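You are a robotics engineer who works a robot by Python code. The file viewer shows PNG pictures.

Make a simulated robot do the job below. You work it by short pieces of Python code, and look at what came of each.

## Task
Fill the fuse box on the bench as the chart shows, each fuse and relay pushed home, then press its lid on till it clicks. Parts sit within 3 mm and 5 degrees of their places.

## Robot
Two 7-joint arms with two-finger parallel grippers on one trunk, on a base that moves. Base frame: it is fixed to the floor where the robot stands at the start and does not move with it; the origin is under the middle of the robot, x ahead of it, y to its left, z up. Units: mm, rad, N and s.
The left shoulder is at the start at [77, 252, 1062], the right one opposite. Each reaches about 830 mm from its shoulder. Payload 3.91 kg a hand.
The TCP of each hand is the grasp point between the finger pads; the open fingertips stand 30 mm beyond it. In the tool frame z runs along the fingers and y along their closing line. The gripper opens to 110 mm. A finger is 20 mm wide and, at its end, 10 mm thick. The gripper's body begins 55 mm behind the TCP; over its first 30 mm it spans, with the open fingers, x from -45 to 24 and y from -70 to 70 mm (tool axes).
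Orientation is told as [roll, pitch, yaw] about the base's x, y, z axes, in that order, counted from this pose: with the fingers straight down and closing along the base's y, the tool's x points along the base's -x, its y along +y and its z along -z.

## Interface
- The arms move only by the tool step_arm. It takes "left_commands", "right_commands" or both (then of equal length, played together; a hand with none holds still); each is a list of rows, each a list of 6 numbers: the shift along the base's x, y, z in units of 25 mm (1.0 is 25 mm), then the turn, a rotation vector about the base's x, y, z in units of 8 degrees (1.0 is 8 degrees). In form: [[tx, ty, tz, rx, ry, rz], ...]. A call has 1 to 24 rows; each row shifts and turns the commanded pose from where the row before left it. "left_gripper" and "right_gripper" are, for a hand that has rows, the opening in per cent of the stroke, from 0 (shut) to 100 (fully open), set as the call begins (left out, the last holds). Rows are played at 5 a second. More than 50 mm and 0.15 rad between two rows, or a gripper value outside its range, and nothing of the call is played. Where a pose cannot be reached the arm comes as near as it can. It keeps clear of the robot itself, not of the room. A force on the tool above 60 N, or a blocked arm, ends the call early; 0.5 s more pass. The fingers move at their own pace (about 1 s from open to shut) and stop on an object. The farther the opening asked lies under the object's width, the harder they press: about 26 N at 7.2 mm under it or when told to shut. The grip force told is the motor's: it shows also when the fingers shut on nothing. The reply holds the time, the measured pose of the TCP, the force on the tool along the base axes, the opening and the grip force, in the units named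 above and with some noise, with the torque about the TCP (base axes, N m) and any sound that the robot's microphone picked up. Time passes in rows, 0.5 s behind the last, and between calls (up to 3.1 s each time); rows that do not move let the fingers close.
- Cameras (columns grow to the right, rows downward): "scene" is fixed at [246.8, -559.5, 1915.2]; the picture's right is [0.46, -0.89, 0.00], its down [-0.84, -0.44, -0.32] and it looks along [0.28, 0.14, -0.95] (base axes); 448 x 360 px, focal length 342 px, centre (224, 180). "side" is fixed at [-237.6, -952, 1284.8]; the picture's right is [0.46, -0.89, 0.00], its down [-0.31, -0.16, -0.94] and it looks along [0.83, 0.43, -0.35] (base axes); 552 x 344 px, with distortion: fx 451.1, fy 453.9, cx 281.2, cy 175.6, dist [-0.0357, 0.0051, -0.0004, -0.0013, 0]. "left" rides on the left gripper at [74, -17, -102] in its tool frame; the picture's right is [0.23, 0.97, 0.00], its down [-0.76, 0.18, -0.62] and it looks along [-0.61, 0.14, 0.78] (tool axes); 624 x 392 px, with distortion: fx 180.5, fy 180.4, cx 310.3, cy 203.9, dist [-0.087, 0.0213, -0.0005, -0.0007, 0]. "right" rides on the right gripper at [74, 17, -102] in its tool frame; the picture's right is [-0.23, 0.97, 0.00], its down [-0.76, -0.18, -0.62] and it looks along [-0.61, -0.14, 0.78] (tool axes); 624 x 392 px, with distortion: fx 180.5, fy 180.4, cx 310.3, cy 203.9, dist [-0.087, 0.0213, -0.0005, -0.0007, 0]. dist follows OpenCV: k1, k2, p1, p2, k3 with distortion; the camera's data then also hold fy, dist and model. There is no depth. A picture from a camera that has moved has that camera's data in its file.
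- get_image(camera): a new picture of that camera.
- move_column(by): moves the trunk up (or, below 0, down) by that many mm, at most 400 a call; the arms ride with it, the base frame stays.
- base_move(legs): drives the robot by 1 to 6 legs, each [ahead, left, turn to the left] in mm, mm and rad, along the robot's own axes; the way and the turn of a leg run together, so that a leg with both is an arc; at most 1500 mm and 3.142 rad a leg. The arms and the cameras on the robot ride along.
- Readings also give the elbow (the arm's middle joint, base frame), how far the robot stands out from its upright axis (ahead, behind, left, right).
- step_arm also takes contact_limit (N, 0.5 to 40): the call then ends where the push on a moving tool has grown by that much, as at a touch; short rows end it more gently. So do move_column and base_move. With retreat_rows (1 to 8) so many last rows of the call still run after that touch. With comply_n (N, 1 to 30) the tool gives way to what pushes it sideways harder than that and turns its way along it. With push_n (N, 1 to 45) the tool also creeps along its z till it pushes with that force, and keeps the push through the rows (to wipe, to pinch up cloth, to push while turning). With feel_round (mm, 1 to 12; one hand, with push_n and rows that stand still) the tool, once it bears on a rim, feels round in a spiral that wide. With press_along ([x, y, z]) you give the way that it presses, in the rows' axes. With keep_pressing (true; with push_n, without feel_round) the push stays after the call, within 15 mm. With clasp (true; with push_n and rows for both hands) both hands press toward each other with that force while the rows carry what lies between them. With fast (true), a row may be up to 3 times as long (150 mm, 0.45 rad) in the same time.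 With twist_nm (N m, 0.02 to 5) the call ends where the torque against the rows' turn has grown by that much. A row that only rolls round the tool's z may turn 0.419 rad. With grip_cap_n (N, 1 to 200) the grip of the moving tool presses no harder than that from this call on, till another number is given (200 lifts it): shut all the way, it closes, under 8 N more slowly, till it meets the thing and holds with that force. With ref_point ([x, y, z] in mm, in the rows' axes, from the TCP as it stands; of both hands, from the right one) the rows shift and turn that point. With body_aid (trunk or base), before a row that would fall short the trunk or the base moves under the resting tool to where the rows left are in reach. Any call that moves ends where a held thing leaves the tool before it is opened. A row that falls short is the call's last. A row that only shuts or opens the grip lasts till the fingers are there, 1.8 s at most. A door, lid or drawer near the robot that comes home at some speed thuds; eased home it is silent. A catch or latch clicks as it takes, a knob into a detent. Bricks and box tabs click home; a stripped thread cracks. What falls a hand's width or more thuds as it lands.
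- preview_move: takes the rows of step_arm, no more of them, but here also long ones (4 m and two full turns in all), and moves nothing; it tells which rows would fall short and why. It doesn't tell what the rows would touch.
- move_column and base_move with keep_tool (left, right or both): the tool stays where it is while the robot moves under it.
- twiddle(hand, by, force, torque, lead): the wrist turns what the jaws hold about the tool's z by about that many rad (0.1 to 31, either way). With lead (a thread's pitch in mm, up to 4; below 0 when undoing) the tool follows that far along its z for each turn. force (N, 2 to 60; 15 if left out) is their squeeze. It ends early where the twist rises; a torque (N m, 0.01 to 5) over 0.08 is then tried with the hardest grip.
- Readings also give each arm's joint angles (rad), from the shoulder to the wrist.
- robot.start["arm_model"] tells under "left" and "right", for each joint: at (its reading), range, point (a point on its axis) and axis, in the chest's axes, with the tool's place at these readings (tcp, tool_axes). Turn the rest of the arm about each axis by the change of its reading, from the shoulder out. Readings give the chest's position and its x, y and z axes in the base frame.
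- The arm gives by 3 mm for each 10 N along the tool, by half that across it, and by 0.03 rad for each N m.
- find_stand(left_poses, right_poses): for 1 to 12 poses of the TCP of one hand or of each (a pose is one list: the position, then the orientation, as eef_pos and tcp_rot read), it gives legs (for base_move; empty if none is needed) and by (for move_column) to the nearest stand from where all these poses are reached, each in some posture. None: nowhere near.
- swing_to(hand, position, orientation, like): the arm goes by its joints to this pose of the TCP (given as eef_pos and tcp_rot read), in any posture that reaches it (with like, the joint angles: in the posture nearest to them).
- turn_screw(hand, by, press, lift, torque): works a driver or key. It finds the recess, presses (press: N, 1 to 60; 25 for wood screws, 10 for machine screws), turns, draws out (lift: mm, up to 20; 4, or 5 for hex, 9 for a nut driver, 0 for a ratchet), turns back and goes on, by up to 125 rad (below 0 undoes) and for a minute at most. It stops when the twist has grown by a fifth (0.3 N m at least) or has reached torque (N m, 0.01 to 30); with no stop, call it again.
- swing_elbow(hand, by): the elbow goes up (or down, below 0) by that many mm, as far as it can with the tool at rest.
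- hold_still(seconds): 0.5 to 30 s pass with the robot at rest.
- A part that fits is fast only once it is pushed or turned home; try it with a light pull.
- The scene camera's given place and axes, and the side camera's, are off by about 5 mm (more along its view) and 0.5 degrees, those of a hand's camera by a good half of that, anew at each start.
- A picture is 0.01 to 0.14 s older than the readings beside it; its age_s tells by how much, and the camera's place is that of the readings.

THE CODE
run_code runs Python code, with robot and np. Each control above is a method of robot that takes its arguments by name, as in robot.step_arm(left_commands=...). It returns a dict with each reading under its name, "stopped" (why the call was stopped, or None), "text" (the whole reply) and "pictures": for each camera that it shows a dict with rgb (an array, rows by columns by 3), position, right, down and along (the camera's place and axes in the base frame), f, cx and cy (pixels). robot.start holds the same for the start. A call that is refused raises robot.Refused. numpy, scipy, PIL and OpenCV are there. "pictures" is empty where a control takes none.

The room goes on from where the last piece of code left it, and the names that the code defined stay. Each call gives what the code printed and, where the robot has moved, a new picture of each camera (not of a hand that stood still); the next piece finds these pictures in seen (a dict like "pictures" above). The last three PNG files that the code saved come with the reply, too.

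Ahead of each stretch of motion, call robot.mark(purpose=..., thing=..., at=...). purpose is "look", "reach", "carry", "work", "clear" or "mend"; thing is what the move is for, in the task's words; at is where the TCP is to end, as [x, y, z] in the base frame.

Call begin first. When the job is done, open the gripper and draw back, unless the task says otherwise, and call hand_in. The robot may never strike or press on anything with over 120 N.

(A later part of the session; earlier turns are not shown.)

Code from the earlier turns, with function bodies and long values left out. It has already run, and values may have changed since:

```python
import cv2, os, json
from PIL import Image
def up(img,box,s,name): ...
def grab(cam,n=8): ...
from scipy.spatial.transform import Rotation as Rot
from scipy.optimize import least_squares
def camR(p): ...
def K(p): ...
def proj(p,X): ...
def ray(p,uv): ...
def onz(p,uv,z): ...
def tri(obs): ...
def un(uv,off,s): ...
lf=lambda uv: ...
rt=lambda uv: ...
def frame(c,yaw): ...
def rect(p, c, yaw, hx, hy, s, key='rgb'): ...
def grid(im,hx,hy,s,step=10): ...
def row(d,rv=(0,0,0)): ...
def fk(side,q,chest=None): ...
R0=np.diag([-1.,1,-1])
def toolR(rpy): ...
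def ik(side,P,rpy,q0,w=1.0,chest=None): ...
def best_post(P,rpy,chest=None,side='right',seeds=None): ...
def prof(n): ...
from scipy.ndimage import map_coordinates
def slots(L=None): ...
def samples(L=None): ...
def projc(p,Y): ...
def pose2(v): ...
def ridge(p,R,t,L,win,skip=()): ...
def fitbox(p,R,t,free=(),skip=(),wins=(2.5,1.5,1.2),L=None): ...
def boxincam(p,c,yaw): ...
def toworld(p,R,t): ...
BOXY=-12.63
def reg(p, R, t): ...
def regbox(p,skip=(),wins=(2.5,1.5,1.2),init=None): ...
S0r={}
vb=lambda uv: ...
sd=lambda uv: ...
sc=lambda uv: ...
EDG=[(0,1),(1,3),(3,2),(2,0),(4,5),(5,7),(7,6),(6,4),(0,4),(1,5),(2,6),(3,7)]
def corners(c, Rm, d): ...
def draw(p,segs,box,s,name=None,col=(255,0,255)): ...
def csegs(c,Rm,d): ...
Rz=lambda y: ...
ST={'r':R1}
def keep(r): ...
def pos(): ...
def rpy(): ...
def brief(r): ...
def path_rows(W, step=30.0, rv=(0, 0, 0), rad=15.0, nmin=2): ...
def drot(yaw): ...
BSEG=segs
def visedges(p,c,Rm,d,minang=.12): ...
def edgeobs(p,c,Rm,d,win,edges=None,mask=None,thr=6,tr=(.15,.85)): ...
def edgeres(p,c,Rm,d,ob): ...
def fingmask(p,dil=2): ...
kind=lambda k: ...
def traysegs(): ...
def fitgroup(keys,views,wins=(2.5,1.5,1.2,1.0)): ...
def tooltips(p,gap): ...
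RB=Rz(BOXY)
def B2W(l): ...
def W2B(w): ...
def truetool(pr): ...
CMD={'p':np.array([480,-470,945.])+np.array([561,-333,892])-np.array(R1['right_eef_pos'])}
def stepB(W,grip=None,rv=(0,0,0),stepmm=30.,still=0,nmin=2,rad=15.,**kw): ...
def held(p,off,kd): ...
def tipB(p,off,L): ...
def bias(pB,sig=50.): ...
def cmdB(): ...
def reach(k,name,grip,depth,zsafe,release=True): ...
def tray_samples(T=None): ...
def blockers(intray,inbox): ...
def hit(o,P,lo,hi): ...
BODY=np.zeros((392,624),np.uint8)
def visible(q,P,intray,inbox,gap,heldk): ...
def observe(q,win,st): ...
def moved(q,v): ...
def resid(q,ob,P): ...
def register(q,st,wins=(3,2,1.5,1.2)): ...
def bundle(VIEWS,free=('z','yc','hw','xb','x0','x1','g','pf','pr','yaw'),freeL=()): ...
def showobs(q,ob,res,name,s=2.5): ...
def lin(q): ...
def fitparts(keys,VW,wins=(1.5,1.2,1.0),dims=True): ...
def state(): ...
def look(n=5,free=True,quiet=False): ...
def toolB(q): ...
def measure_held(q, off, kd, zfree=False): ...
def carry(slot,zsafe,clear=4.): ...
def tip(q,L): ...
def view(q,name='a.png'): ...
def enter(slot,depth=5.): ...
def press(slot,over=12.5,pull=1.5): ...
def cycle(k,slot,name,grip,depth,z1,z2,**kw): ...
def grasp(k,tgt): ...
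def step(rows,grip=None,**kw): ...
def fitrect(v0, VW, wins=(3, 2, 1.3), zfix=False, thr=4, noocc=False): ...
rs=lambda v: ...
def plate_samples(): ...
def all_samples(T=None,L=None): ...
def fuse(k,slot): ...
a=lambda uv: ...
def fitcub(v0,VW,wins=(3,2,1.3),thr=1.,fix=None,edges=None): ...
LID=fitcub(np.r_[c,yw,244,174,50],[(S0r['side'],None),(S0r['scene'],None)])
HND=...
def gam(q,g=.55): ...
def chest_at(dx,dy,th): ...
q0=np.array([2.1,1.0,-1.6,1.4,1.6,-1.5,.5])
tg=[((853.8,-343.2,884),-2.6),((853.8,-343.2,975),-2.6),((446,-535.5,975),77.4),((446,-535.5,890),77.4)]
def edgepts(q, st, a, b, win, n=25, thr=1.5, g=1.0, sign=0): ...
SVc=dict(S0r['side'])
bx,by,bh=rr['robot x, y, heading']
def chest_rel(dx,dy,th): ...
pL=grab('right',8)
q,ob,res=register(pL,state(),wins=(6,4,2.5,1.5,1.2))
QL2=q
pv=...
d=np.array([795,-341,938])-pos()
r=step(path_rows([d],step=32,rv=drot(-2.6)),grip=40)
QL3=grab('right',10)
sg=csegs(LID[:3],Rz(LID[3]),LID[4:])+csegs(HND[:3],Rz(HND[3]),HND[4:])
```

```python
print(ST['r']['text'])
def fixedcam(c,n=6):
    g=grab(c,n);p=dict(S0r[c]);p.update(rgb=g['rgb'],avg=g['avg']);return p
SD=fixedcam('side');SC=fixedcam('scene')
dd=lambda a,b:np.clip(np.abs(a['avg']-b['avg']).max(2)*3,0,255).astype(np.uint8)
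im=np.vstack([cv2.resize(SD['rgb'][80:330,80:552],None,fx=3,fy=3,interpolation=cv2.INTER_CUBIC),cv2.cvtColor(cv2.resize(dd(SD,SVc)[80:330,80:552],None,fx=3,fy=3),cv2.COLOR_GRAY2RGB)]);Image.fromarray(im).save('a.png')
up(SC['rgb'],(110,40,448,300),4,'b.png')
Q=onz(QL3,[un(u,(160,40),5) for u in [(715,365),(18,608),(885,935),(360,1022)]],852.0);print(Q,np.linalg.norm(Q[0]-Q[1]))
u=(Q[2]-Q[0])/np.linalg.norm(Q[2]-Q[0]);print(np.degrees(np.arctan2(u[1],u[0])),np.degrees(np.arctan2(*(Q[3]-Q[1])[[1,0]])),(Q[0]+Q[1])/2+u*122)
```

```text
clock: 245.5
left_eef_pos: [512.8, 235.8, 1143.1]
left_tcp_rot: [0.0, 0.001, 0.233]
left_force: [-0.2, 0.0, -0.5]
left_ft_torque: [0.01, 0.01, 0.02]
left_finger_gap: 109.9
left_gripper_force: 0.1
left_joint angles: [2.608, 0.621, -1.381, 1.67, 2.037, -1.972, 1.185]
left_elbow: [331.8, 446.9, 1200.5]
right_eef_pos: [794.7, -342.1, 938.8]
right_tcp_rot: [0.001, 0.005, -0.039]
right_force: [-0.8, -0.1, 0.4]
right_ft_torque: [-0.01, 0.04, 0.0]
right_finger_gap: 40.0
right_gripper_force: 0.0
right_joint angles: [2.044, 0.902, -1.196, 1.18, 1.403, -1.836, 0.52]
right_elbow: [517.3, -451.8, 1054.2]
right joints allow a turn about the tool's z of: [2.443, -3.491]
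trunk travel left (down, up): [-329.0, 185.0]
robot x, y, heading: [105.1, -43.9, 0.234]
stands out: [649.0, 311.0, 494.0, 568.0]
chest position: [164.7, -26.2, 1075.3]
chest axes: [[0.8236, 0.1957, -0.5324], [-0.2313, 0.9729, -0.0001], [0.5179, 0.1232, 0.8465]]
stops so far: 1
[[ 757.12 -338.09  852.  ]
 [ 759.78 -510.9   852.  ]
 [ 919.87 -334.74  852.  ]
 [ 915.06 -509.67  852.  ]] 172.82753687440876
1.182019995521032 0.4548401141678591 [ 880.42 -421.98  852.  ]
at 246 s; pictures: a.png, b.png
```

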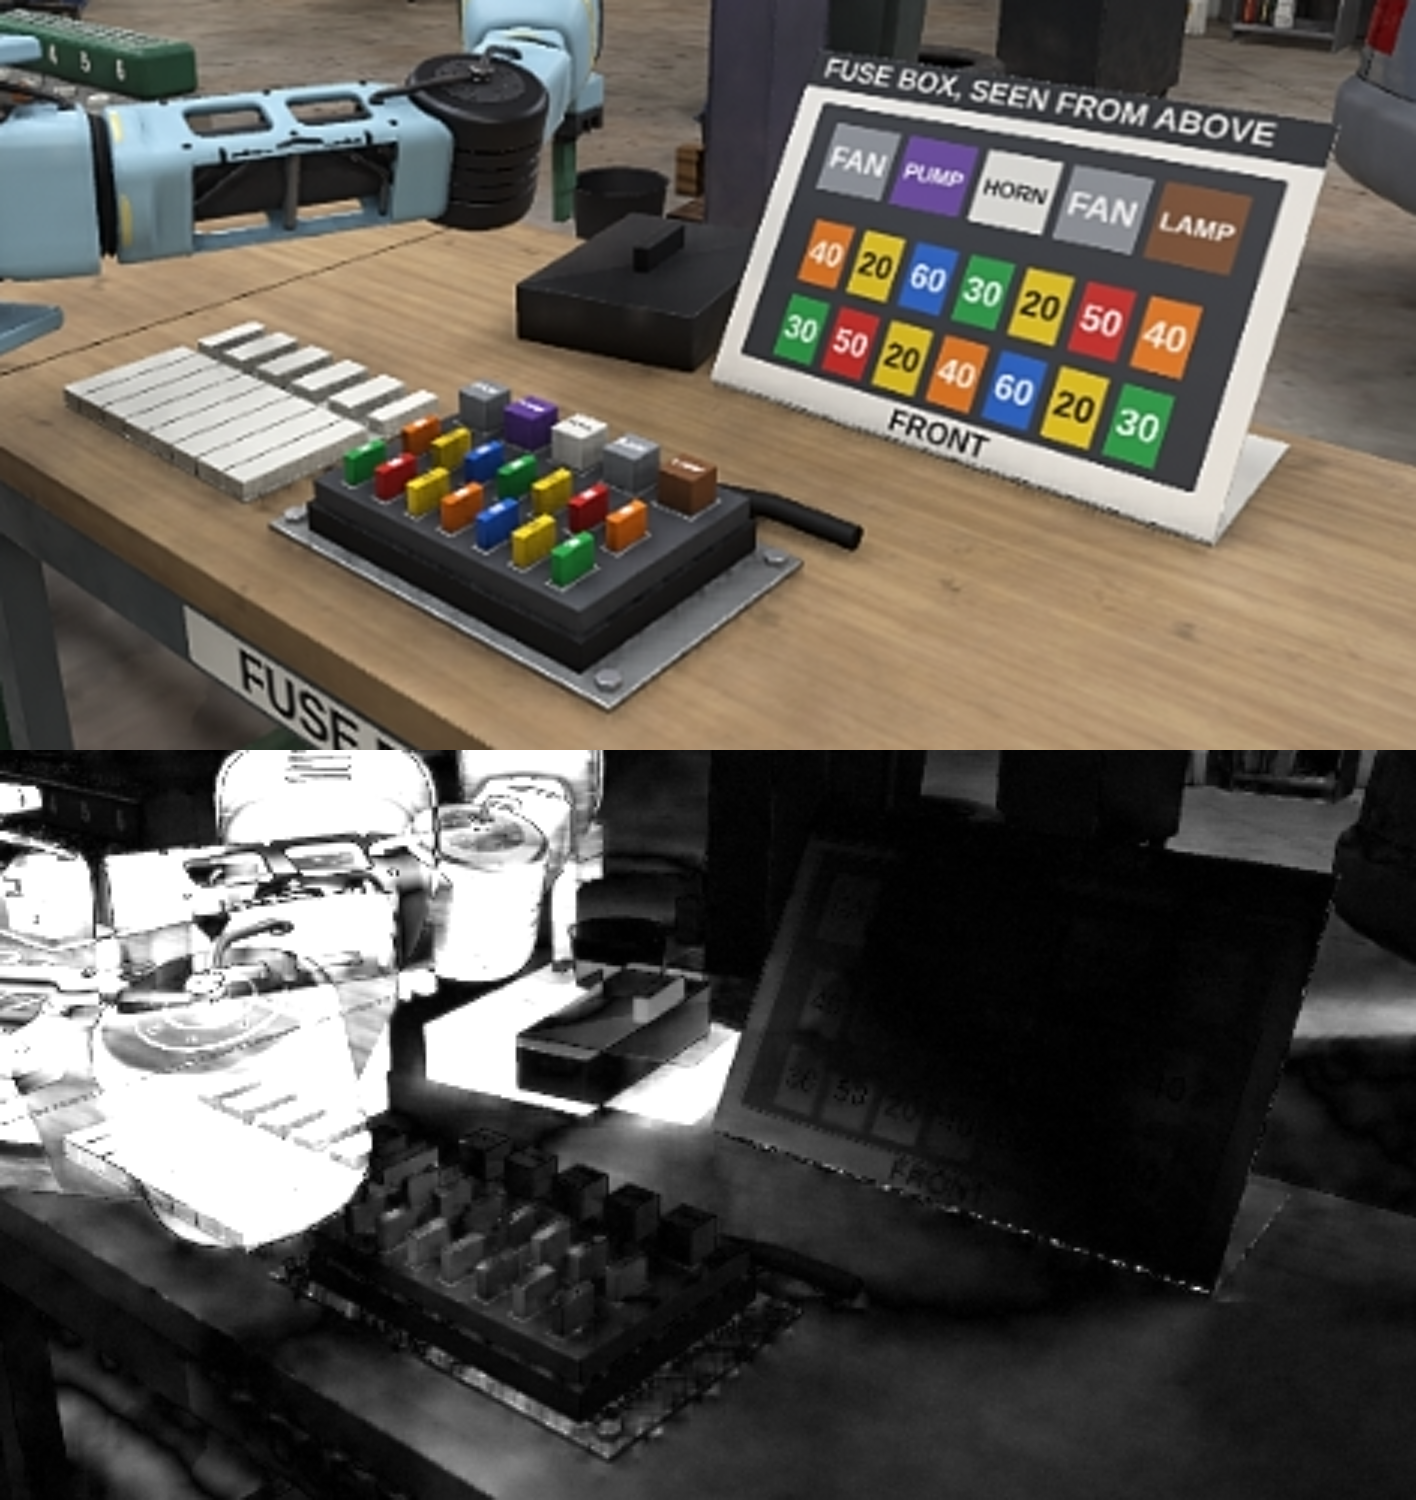

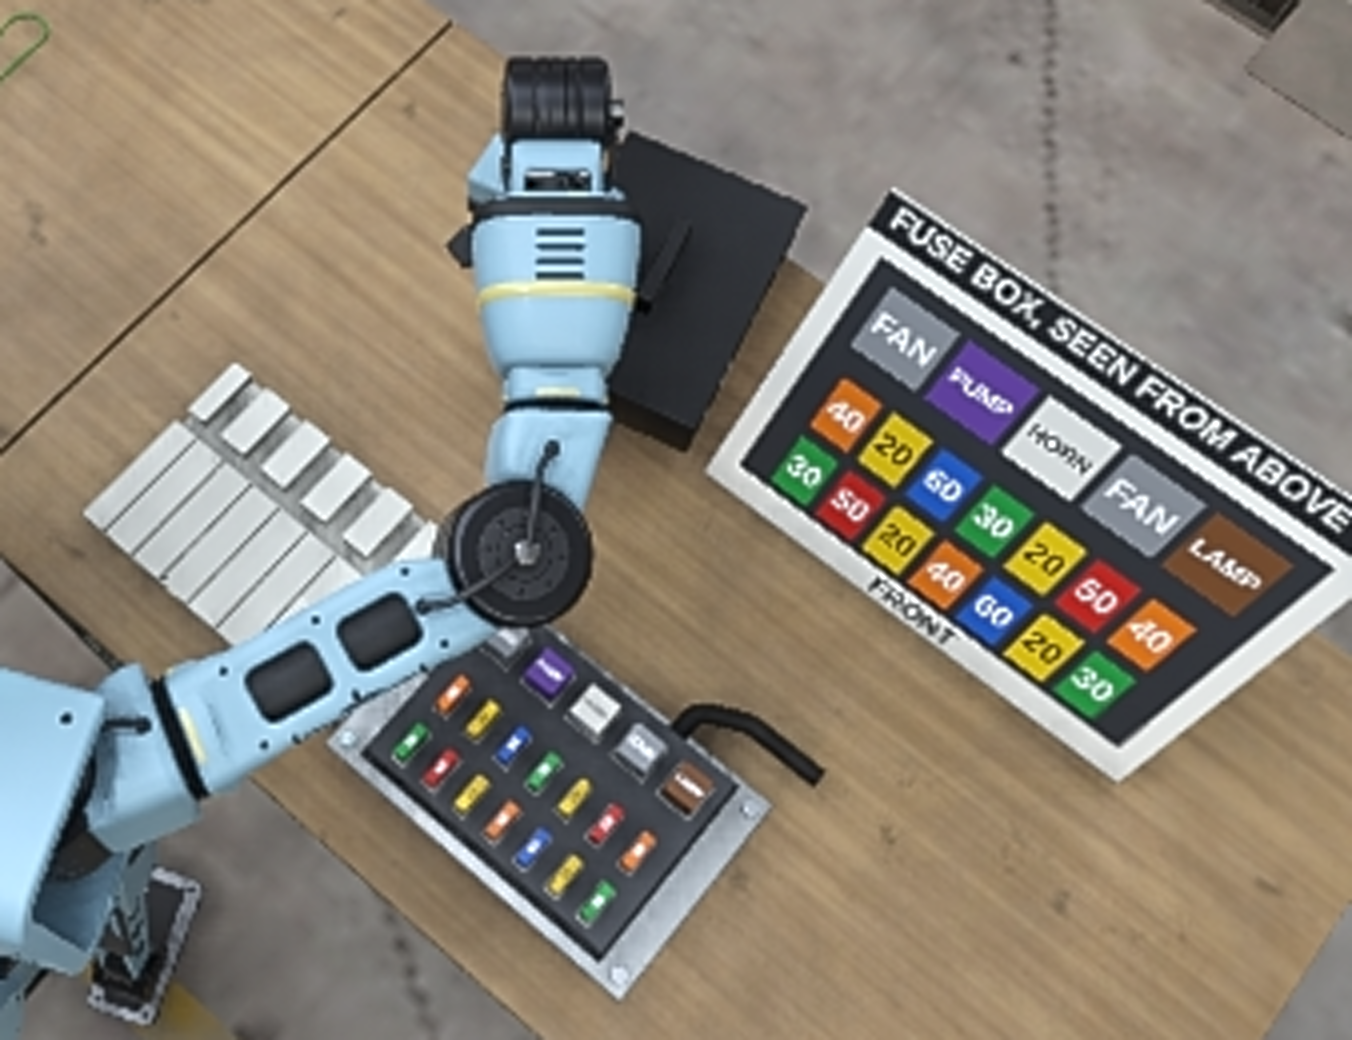

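```python
a=lambda uv:(SD,un(uv,(80,80),3)); b=lambda uv:(SC,un(uv,(110,40),4))
print('chart top left',tri([a((826,52)),b((893,188))]),'foot',tri([a((712,381)),b((707,470))]))
LID2=fitcub([880.4,-423,852,.8,243.5,174,51.5],[(QL3,(fingmask(QL3,3)|(BODY>0)))],fix=[2,4,6],wins=(3,2,1.3))
LID2s=fitcub([880.4,-423,852.6,.8,244.4,176.7,53.3],[(SD,None),(SC,None)],fix=[2,4,5,6],wins=(2.5,2,1.3))
def rotto(R):
    return np.degrees((R*Rot.from_euler('xyz',rpy()).inv()).as_rotvec())
TILT=-13.
Rg=Rot.from_euler('xyz',[0,TILT,.8],degrees=True)
pre=np.array([843,-423.5,940.]);gp=np.array([874,-423,885.5])
pv=robot.preview_move(right_commands=[row(pre-pos(),rotto(Rg)),row(gp-pre),row([0,0,25]),row([-60,25,45]),row([-190,-10,25],(0,0,25)),row([-178,-134,0],(0,0,51.6)),row([0,0,-90])]);print(pv['text'])
rr=ST['r'];CHn=(np.array(rr['chest position']),np.array(rr['chest axes']).T)
for P,yw in [(pre,.8),(gp,.8),(gp+[0,0,25],.8),((445,-542,980),77.4),((445,-542,895),77.4)]:
    o=best_post(np.array(P),[0,np.radians(TILT),np.radians(yw)],chest=CHn,seeds=[q0])[0];print('    ',*[np.round(x,2) for x in o])
```

```text
chart top left (array([ 896.69, -572.16, 1060.38]), [array([-0.7,  0.2]), array([ 0.7, -0. ])]) foot (array([ 749.35, -537.25,  800.28]), [array([-0.,  0.]), array([ 0., -0.])])
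[ 880.08 -423.51  852.      0.96  243.5   177.08   51.5 ] 0.15489314410383231 [79]
[ 875.92 -424.46  852.6     1.25  244.4   176.7    53.3 ] 0.2140540192570327 [125, 90]
every row is in reach
     0.0 0.57 6 [ 2.3   1.   -1.66  1.04  1.57 -1.44  0.26] [ 497.61 -477.33 1096.43]
     0.0 0.67 6 [ 2.17  0.88 -1.64  0.81  1.58 -1.34  0.15] [ 523.29 -443.76 1072.27]
     0.0 0.63 6 [ 2.23  0.87 -1.66  0.8   1.59 -1.38  0.15] [ 523.4  -442.6  1084.65]
     0.01 0.31 2 [ 1.85  2.26 -1.15  2.04  2.04 -1.59 -1.27] [ 129.1  -576.09 1129.93]
     0.01 0.32 2 [ 1.94  2.25 -1.45  2.09  1.88 -1.42 -1.29] [ 127.94 -580.04 1104.  ]
at 246 s; pictures: scene, side
```

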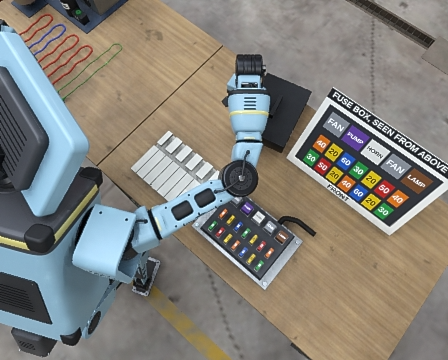

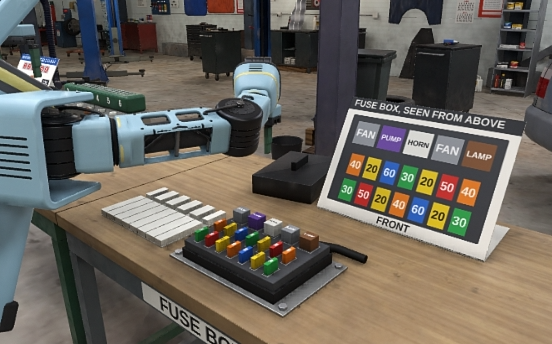

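```python
TILT=-11.5
Rg=Rot.from_euler('xyz',[0,TILT,1.0],degrees=True)
robot.mark(purpose='reach',thing='lid',at=[873,-423.5,886])
d=np.array([840,-423.5,941])-pos()
r=step(path_rows([d],step=24,rv=rotto(Rg)));CMD['p']=CMD['p']+d
QL4=grab('right',12)
sg=csegs(LID2[:3],Rz(LID2[3]),LID2[4:])+csegs(LID2[:3]+[0,0,24.5],Rz(LID2[3]),(90,14,24.5))
draw(gam(QL4),sg,(130,0,520,250),4,'a.png');draw(gam(QL4,.45),[],(240,90,390,240),8,'b.png');
```

```text
t 247.1 p [840.1, -421.8, 940.5] [0.003, -0.205, 0.013] F [-0.3, -0.3, -0.3] T [0.01, 0.02, 0.01] gap 40.0 0.1 stop None ['stops so far: 1']
at 247 s; pictures: scene, right, side, a.png, b.png
```

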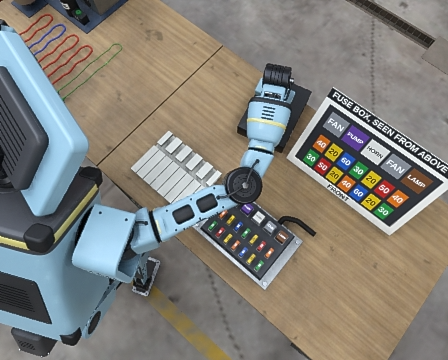

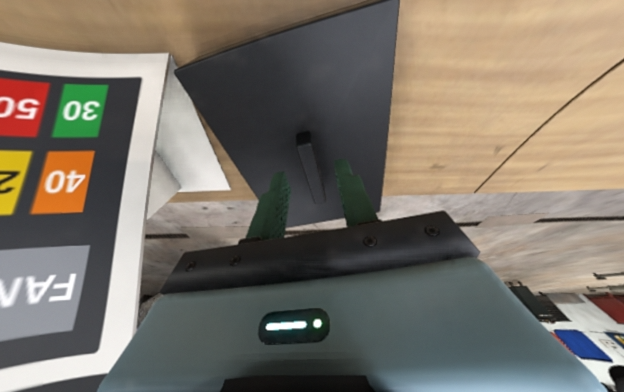

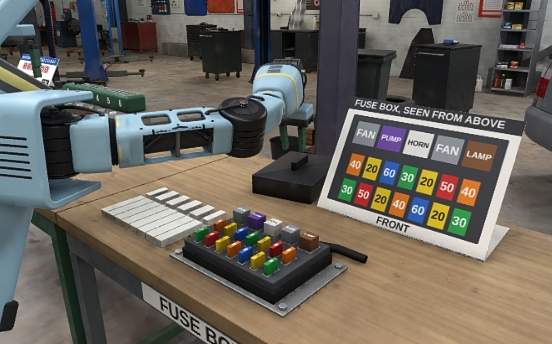

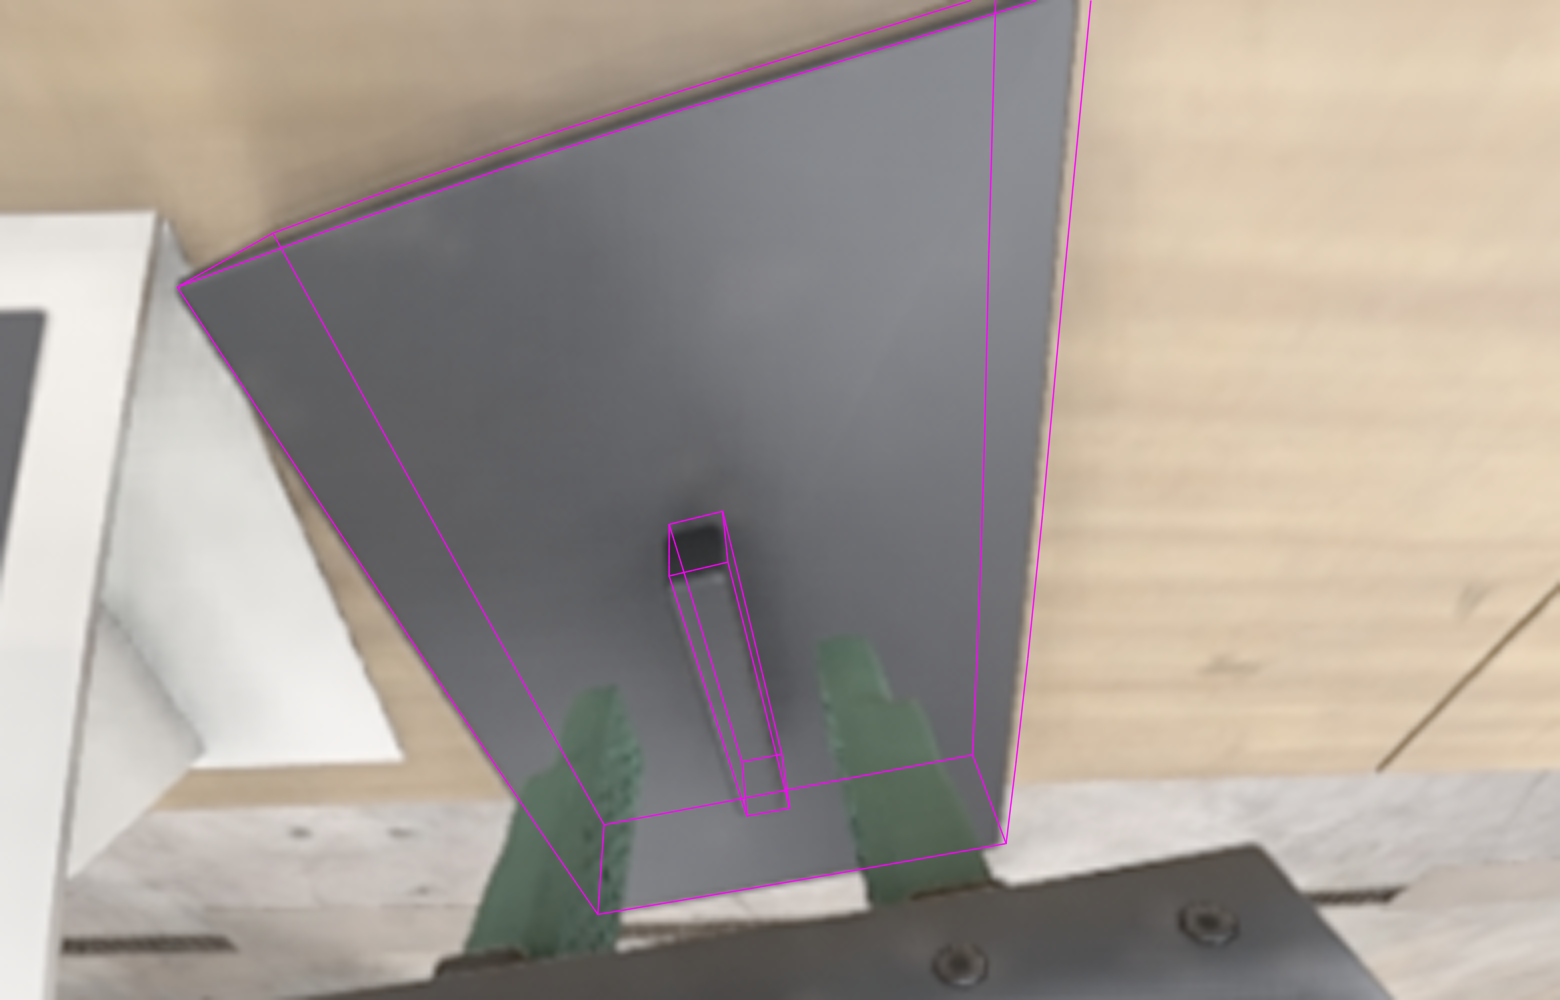

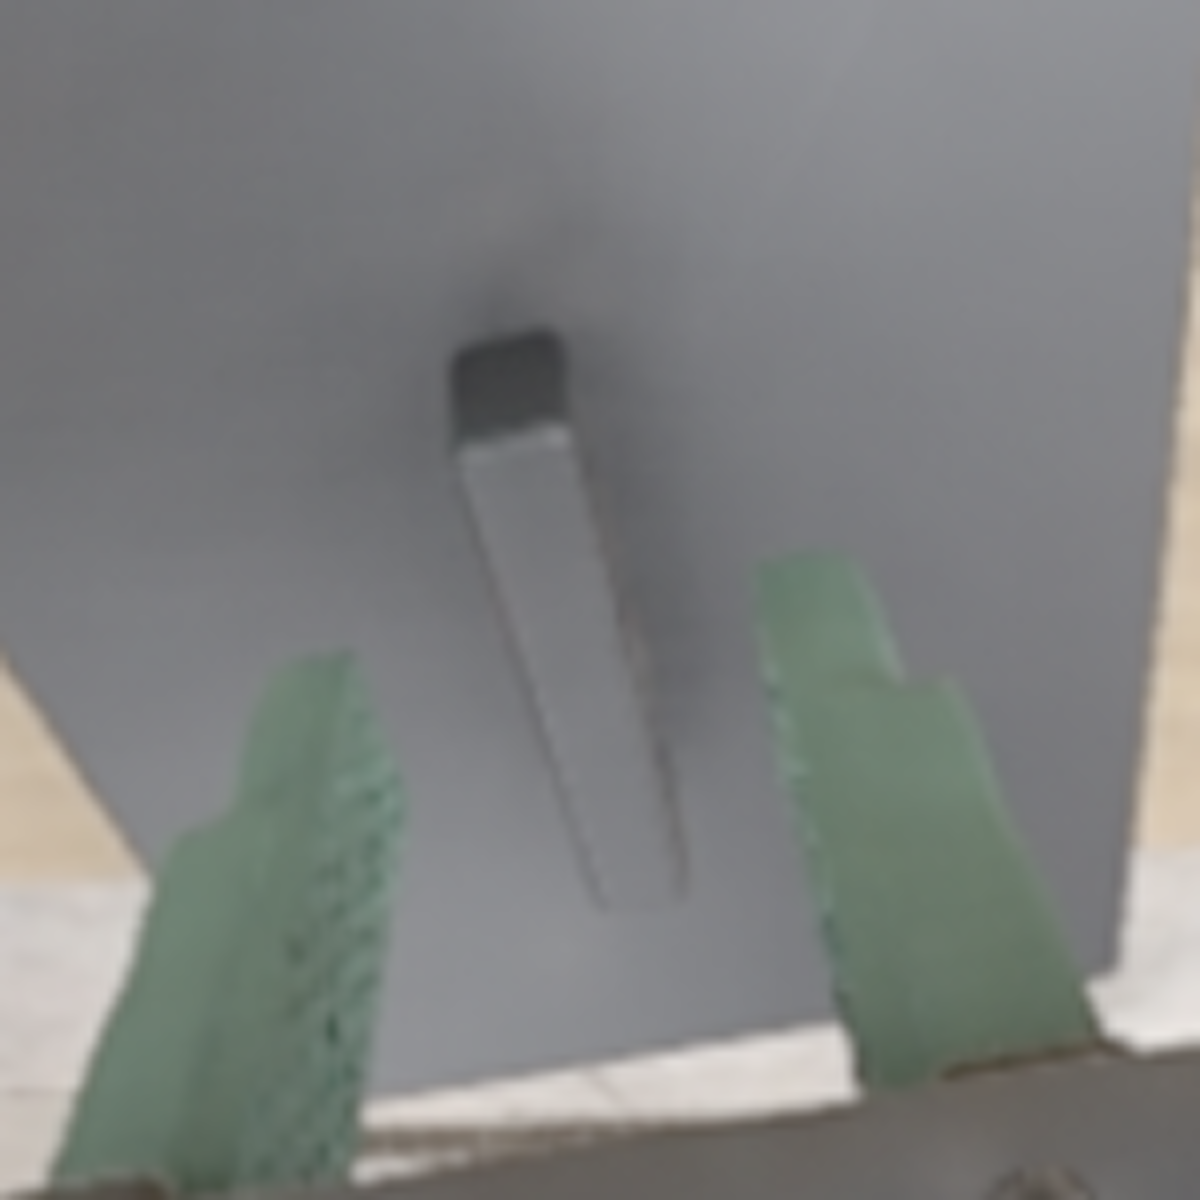

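```python
def epts(q,a,b,win,n=40,thr=1.5,g=1.5,mask=None,tr=(.05,.95)):
    a=np.array(a,float);b=np.array(b,float);Pw=a+(b-a)*np.linspace(*tr,n)[:,None]
    Y=(Pw-q['position'])@camR(q).T;uv=proj(q,Pw);H,W=q['avg'].shape[:2]
    ok=(uv[:,0]>5)&(uv[:,0]<W-6)&(uv[:,1]>5)&(uv[:,1]<H-6)&(Y[:,2]>10)&(np.hypot(Y[:,0],Y[:,1])<2.25*Y[:,2])
    if mask is not None: ii=np.clip(uv.round().astype(int),0,[W-1,H-1]);ok&=~mask[ii[:,1],ii[:,0]]
    ts=np.linspace(*tr,n)[ok];Pw=Pw[ok];uv=uv[ok]
    if len(uv)==0:return np.zeros((0,5))
    tt=proj(q,Pw+(b-a)*.002)-uv;tt/=np.linalg.norm(tt,axis=1,keepdims=True);nn=np.c_[-tt[:,1],tt[:,0]]
    s=np.arange(-win-1.5,win+1.51,.25);img=255*(q['avg'].mean(2)/255)**g;pr=0
    for o in(-1,0,1):
        Q=uv[:,None]+nn[:,None]*s[None,:,None]+tt[:,None]*o;pr=pr+map_coordinates(img,[Q[...,1],Q[...,0]],order=1,mode='nearest')/3
    G=np.abs(np.gradient(pr,axis=1))*4;out=[]
    for i in range(len(uv)):
        j=6+np.argmax(G[i,6:-6]);seg=G[i,j-6:j+7]
        if seg[6]<thr or seg.max()>seg[6]*1.001:continue
        w=np.clip(seg-.4*seg[6],0,None);out.append((ts[i],*(uv[i]+nn[i]*(w@s[j-6:j+7]/w.sum())),*nn[i]))
    return np.array(out).reshape(-1,5)
def eres(q,a,b,ob): return ((proj(q,a+(b-a)*ob[:,:1])-ob[:,1:3])*ob[:,3:5]).sum(1) if len(ob) else np.zeros(0)
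def handmask(q,gap):
    m=np.zeros((392,624),np.uint8);cv2.fillPoly(m,[np.array([(0,391),(150,290),(180,247),(445,208),(484,250),(623,391)])],1)
    t,a,Rtl=truetool(q);c=B2W(t)
    for sg in(-1,1):
        for z0,z1,th,w in[(31,8,13,11),(10,-55,20,13)]:
            Pp=np.array([c+Rtl@[x,sg*y,z] for x in(-w,w) for y in(gap/2-.5,gap/2+th) for z in(z0,z1)])
            cv2.fillConvexPoly(m,cv2.convexHull(proj(q,Pp).round().astype(np.int32)),1)
    return cv2.dilate(m,np.ones((5,5)))>0
mk=handmask(QL4,40)
def top4(v):
    Rm=Rot.from_euler('xyz',[v[6],v[7],v[3]],degrees=True).as_matrix();C=corners(v[:3],Rm,(v[4],v[5],0));return [(C[i],C[j]) for i,j in EDG[:4]]
for mode in ('zfix','diff70'):
    v=np.r_[LID2[:4],243.5,174,0,0]
    for win in(4,2,1.3):
        obs=[epts(QL4,a_,b_,win,mask=mk) for a_,b_ in top4(v)]
        f=lambda w:np.r_[np.concatenate([eres(QL4,a_,b_,o) for (a_,b_),o in zip(top4(w),obs)]),(w[2]-852)*(20 if mode=='zfix' else 0),(w[4]-w[5]-70)*(20 if mode!='zfix' else 0),w[6]*2,w[7]*2]
        s=least_squares(f,v,loss='soft_l1',f_scale=.2);v=s.x
    print(mode,v,np.median(np.abs(s.fun)),[len(o) for o in obs])
    if mode=='zfix':LV=v.copy()
Rl=Rot.from_euler('xyz',[LV[6],LV[7],LV[3]],degrees=True).as_matrix()
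def lidxy(q,uv,z,c=None,R=None):
    c=LV[:3] if c is None else c;R=Rl if R is None else R
    o=R.T@(q['position']-c);d=ray(q,uv)@R;return o+d*((z-o[2])/d[:,2])[:,None]
for nm,x,z in[('near bottom',-44,0),('near top',-44,24.5),('far top',44,24.5)]:
    o=epts(QL4,LV[:3]+Rl@[x,-4.5,z],LV[:3]+Rl@[x,4.5,z],2.5,n=8,thr=.3,g=1.)
    print(nm,[(zz,np.round(np.median(lidxy(QL4,o[:,1:3],zz)[:,0]),2)) for zz in ([0] if z==0 else [22,24,26])],len(o))
for y in(-7,7):
    o=epts(QL4,LV[:3]+Rl@[-44,y,24.5],LV[:3]+Rl@[-44,y,0],2,n=8,thr=.3,g=1.,tr=(.2,.8));print('side',y,lidxy(QL4,o[:,1:3],12)[:,1].mean() if len(o) else None)
t,a,Rtl=truetool(QL4);print('tcp',B2W(t),Rot.from_matrix(Rtl@R0).as_euler('xyz',degrees=True),pos())
im=draw(gam(QL4),top4(LV),(130,0,520,250),4);mm=cv2.resize(mk[:250,130:520].astype(np.uint8),None,fx=4,fy=4)>0;im[mm]=im[mm]*.6;Image.fromarray(im).save('a.png')
```

```text
zfix [ 881.24 -425.31  852.      0.75  246.03  176.93   -0.01   -0.04] 0.06296089388118083 [29, 32, 22, 22]
diff70 [ 883.   -425.55  849.72    0.75  249.25  179.25   -0.01   -0.04] 0.06296076305312791 [29, 32, 22, 22]
near bottom [(0, np.float64(-43.74))] 8
near top [(22, np.float64(-42.56)), (24, np.float64(-43.76)), (26, np.float64(-44.95))] 8
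far top [(22, np.float64(48.22)), (24, np.float64(45.84)), (26, np.float64(43.45))] 8
side -7 -7.127078221396912
side 7 7.575053367163064
tcp [ 840.71 -422.34  941.62] [  0.21 -11.79   0.8 ] [ 840.1 -421.8  940.5]
at 247 s; pictures: a.png
```

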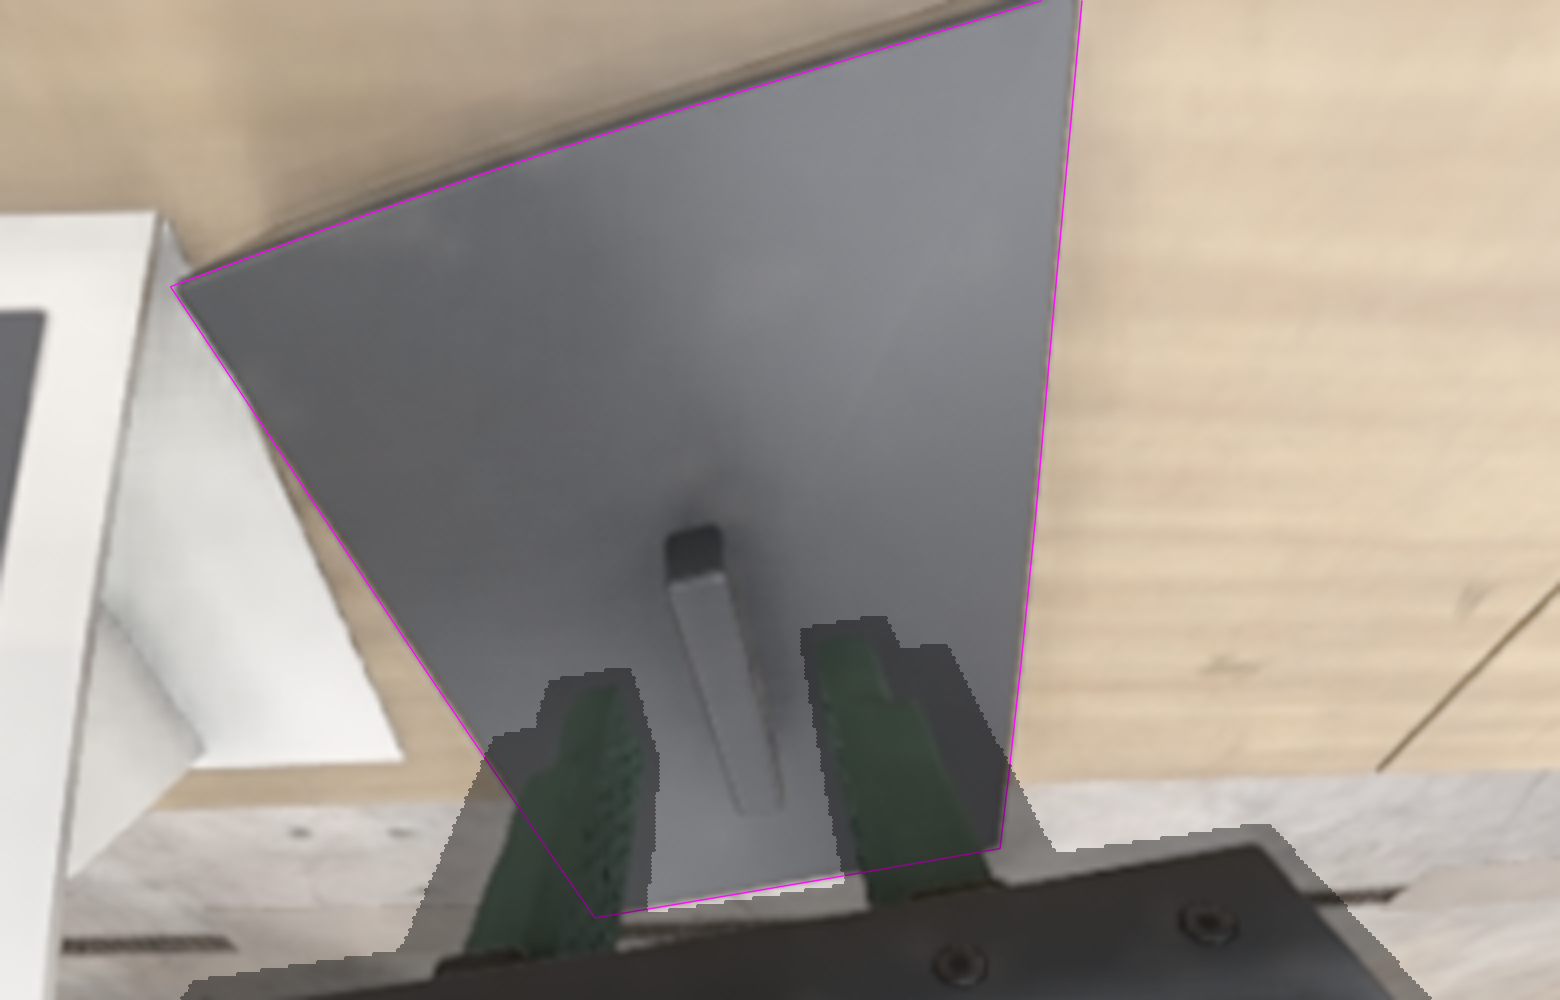

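```python
t,a,Rtl=truetool(QL4);tcp=B2W(t)
tipw=LV[:3]+[0.1,0.17,4.8];d=tipw-30*Rtl[:,2]*[1,0,1]-tcp;print(d)
Rg=Rot.from_euler('xyz',[0,-11.79,LV[3]],degrees=True);rv=np.degrees((Rg*Rot.from_matrix(Rtl@R0).inv()).as_rotvec());print(rv)
rows=[row([d[0]*f,d[1]*g_,d[2]*h_],rv*g_) for f,g_,h_ in [(.25,.4,.12),(.35,.4,.22),(.25,.2,.26),(.11,0,.22),(.04,0,.12),(0,0,.06)]]
r=step(rows,contact_limit=8);CMD['p']=CMD['p']+d
def fitlid(q,gap,c0,R0_,wins=(4,2,1.3),level=True):
    # the lid's pose from its side and far edges and the handle's near end
    mk=handmask(q,gap);L_,W_=LV[4],LV[5]
    seg=[((-L_/2,s*W_/2,0),(L_/2,s*W_/2,0),dict(n=70,mask=mk),1) for s in(-1,1)]+[((L_/2,-W_/2,0),(L_/2,W_/2,0),dict(n=60,mask=mk),.5)]
    seg+=[((-43.75,-4.5,z),(-43.75,4.5,z),dict(n=8,thr=.3,g=1.),1) for z in(0,24)]
    v=np.zeros(6)
    def S(v):
        R=Rot.from_rotvec(np.radians(v[3:])).as_matrix()@R0_;c=c0+v[:3];return [(c+R@np.array(a_),c+R@np.array(b_)) for a_,b_,_,_ in seg],c,R
    for win in wins:
        obs=[epts(q,a_,b_,win,**k[2]) for (a_,b_),k in zip(S(v)[0],seg)]
        f=lambda w:np.r_[np.concatenate([eres(q,a_,b_,o)*k[3] for (a_,b_),o,k in zip(S(w)[0],obs,seg)]),(R0_.T@w[3:])[0]*(3 if level else 3),(R0_.T@w[3:])[1]*(3 if level else .05)]
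        s=least_squares(f,v,loss='soft_l1',f_scale=.2);v=s.x
    sg,c,R=S(v);t,a,Rtl=truetool(q);Rm=Rtl@R0
    print('   lid',c,Rot.from_matrix(R).as_euler('xyz',degrees=True),'res',[np.round(np.median(eres(q,a_,b_,o)),2) if len(o) else None for (a_,b_),o in zip(sg,obs)],[len(o) for o in obs])
    oc=Rm.T@(c-B2W(t));oR=Rm.T@R;print('   in tool',oc,Rot.from_matrix(oR).as_euler('xyz',degrees=True),'tip over lid',R.T@(B2W(t)+30*Rtl[:,2]-c))
    return c,R,oc,oR,sg
QL5=grab('right',10);c,R,oc,oR,sg=fitlid(QL5,40,LV[:3],Rl)
draw(gam(QL5),sg,(60,0,560,250),3,'a.png');
```

```text
[ 34.5   -2.81 -55.45]
[-0.2  -0.   -0.08]
t 250.1 p [873.5, -424.8, 885.9] [-0.004, -0.208, 0.014] F [0.4, 0.6, 1.2] T [0.05, -0.02, -0.02] gap 39.9 0.3 stop None ['stops so far: 1']
   lid [ 881.94 -423.04  850.63] [-0.01  0.09  0.83] res [np.float64(0.0), np.float64(-0.01), None, np.float64(0.18), np.float64(-0.24)] [44, 52, 0, 8, 8]
   in tool [ -0.94   0.54 -34.39] [ 0.1  11.99  0.  ] tip over lid [ 0.01 -0.54  4.49]
at 250 s; pictures: scene, right, side, a.png
```

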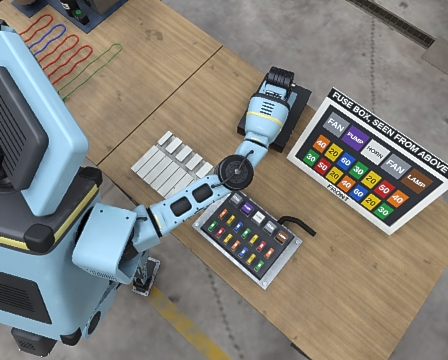

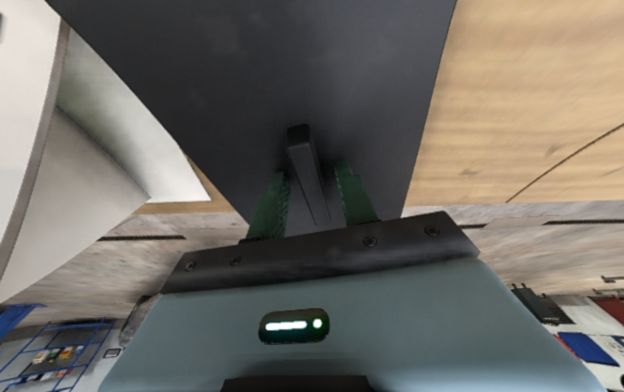

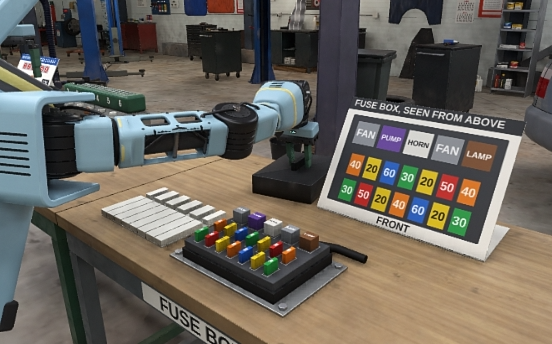

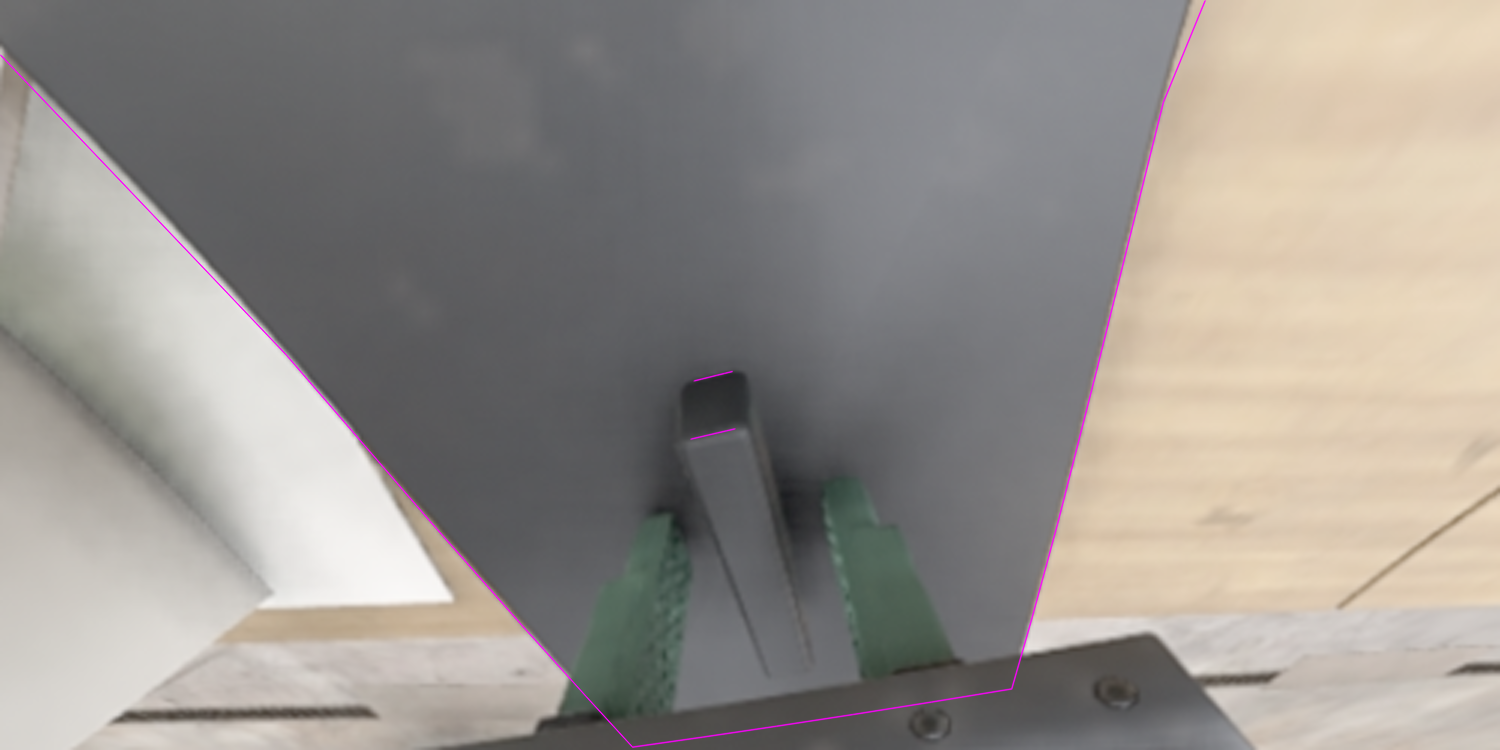

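```python
r=step([[0]*6],grip=0)
QL6=grab('right',10);c6,R6,oc6,oR6,sg=fitlid(QL6,14,c,R)
# way to a pause 100 mm behind the box, turned to the box's yaw
def lidtarget(cB,oc,oR,dyaw=0):
    Rlid=Rz(BOXY+90+dyaw);Rm=Rlid@oR.T;return B2W(cB)-Rm@oc,Rm
HL=52.
tp,Rm_t=lidtarget([100,0,HL+36],oc6,oR6);print(tp,Rot.from_matrix(Rm_t).as_euler('xyz',degrees=True))
t,a,Rtl=truetool(QL6);rv=np.degrees(Rot.from_matrix(Rm_t@(Rtl@R0).T).as_rotvec());print(rv)
d=tp+RB@[1.5,.3,-1.5]-pos();print(d)
W=[np.array([0,4,28.]),np.array([-75,26,76.]),np.array([-215,14,d[2]]),d]
base=path_rows([w-[0,0,10] for w in W],step=24,rad=45)
n=len(base);u=np.linspace(0,1,n+1);s_=np.clip((u-.25)/.75,0,1);fr=np.diff(.4*s_+.6*(3*s_**2-2*s_**3))
CARRY=[row([0,0,3]),row([0,0,7])]+[b_[:3]+list(rv*f/8) for b_,f in zip(base,fr)]
A=np.array(CARRY);print(len(A),np.linalg.norm(A[:,3:],axis=1).max()*8)
pp=pos()+np.cumsum(A[:,:3],0)*25;yw=np.cumsum(A[:,5])*8+.8
edge=np.linspace([749,-537,800],[897,-572,1060],60)
for p_,y_ in zip(pp,yw):
    cc=p_+Rz(y_)@[6,0,-34];E=(edge-cc)@Rz(y_);dd_=np.linalg.norm(np.maximum(np.abs(E+[0,0,26])-[123,88.5,26],0),axis=1).min()
    print(np.round(p_),round(y_),'bottom',round(cc[2]-52),'B',np.round(W2B(cc)[:2]),'chart gap',round(dd_))
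print(robot.preview_move(right_commands=CARRY)['text'])
```

```text
t 250.9 p [873.4, -424.9, 885.9] [-0.002, -0.208, 0.014] F [0.9, 0.4, -0.4] T [0.04, -0.04, 0.02] gap 15.8 25.4 stop None ['stops so far: 1']
   lid [ 881.92 -423.78  850.63] [-0.    0.12  0.82] res [np.float64(0.0), np.float64(0.01), None, np.float64(0.15), np.float64(-0.13)] [53, 52, 0, 8, 8]
   in tool [ -0.8   -0.17 -34.43] [ 0.02 12.04 -0.  ] tip over lid [-0.14  0.17  4.5 ]
[ 542.   -563.57  966.69] [ -0.02 -12.04  77.38]
[ 0.08 -0.1  76.55]
[-329.87 -138.7    79.29]
20 7.354693809346685
[ 873. -425.  889.] 1 bottom 803 B [399. 203.] chart gap 23
[ 873. -425.  896.] 1 bottom 810 B [399. 203.] chart gap 23
[ 872. -422.  909.] 1 bottom 823 B [396. 206.] chart gap 28
[ 860. -417.  921.] 1 bottom 835 B [384. 207.] chart gap 34
[ 844. -412.  933.] 1 bottom 847 B [367. 209.] chart gap 41
[ 825. -407.  945.] 1 bottom 859 B [347. 210.] chart gap 48
[ 802. -403.  954.] 2 bottom 868 B [324. 208.] chart gap 53
[ 775. -402.  961.] 6 bottom 875 B [298. 204.] chart gap 57
[ 747. -403.  963.] 11 bottom 877 B [270. 197.] chart gap 60
[ 718. -406.  964.] 16 bottom 878 B [242. 189.] chart gap 66
[ 688. -410.  964.] 23 bottom 878 B [214. 179.] chart gap 75
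[ 660. -420.  965.] 30 bottom 879 B [189. 163.] chart gap 82
[ 638. -439.  965.] 37 bottom 879 B [170. 141.] chart gap 84
[ 620. -462.  965.] 45 bottom 879 B [157. 115.] chart gap 85
[ 604. -483.  965.] 52 bottom 879 B [145.  91.] chart gap 89
[ 589. -504.  965.] 59 bottom 879 B [134.  68.] chart gap 96
[ 575. -522.  965.] 65 bottom 879 B [124.  47.] chart gap 105
[ 562. -539.  965.] 70 bottom 879 B [115.  28.] chart gap 115
[ 552. -552.  965.] 74 bottom 879 B [107.  13.] chart gap 124
[ 544. -564.  965.] 77 bottom 879 B [101.  -0.] chart gap 132
every row is in reach
at 251 s; pictures: scene, right, side
```

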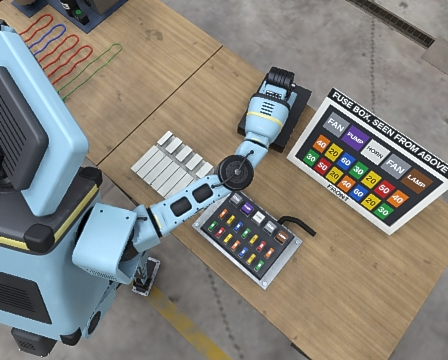

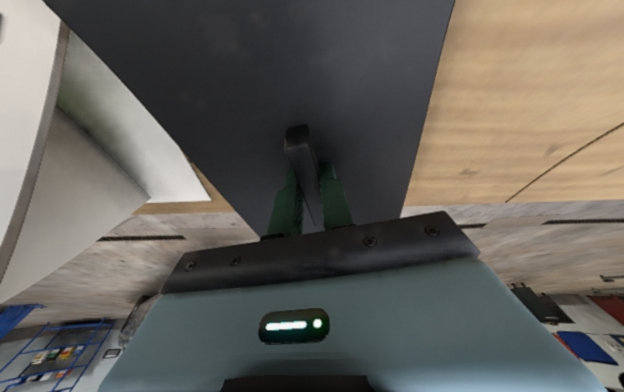

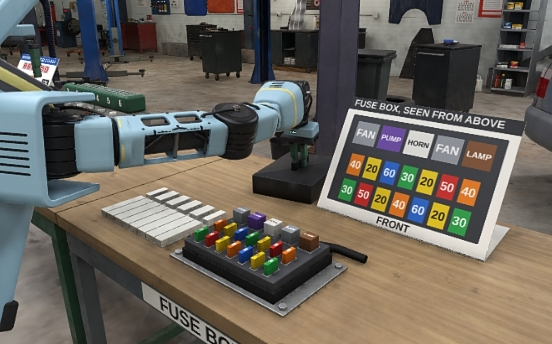

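```python
d=d+[0,0,10]
W=[np.array([0,4,30.]),np.array([-75,26,84.]),np.array([-215,14,d[2]]),d]
base=path_rows([w-[0,0,10] for w in W],step=23,rad=45)
n=len(base);u=np.linspace(0,1,n+1);s_=np.clip((u-.25)/.75,0,1);fr=np.diff(.4*s_+.6*(3*s_**2-2*s_**3))
CARRY=[row([0,0,3]),row([0,0,7])]+[b_[:3]+list(rv*f/8) for b_,f in zip(base,fr)];print(len(CARRY))
robot.mark(purpose='carry',thing='lid',at=[444.5,-541.7,914])
r=step(CARRY);CMD['p']=CMD['p']+d
print(r['right_joint angles'],r['right_elbow'])
pH=grab('right',10)
def lidpose(q,oc,oR):
    t,a,Rtl=truetool(q);Rm=Rtl@R0;return B2W(t)+Rm@oc,Rm@oR
c7,R7,oc7,oR7,sg=fitlid(pH,16,*lidpose(pH,oc6,oR6),level=False)
print(W2B(c7),Rot.from_matrix(RB.T@R7).as_euler('xyz',degrees=True))
draw(gam(pH,.7),sg+BSEG,(0,0,624,260),2.5,'a.png');
```

```text
21
t 255.5 p [545.4, -563.9, 974.4] [-0.002, -0.209, 1.342] F [-0.4, -0.4, -2.1] T [-0.04, 0.02, 0.02] gap 15.8 25.7 stop None ['stops so far: 1']
[1.97, 1.906, -1.189, 1.749, 1.866, -1.717, -1.213] [234.8, -600.5, 1093.3]
   lid [ 547.   -557.93  941.42] [-0.05  0.05 76.95] res [np.float64(0.01), np.float64(-0.01), None, np.float64(0.13), np.float64(-0.39)] [56, 48, 0, 8, 7]
   in tool [ -0.9   -0.21 -34.39] [ 0.01 12.06 -0.05] tip over lid [-0.04  0.21  4.48]
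[103.46   0.2   96.57] [-0.05  0.05 89.58]
at 256 s; pictures: scene, right, side, a.png
```

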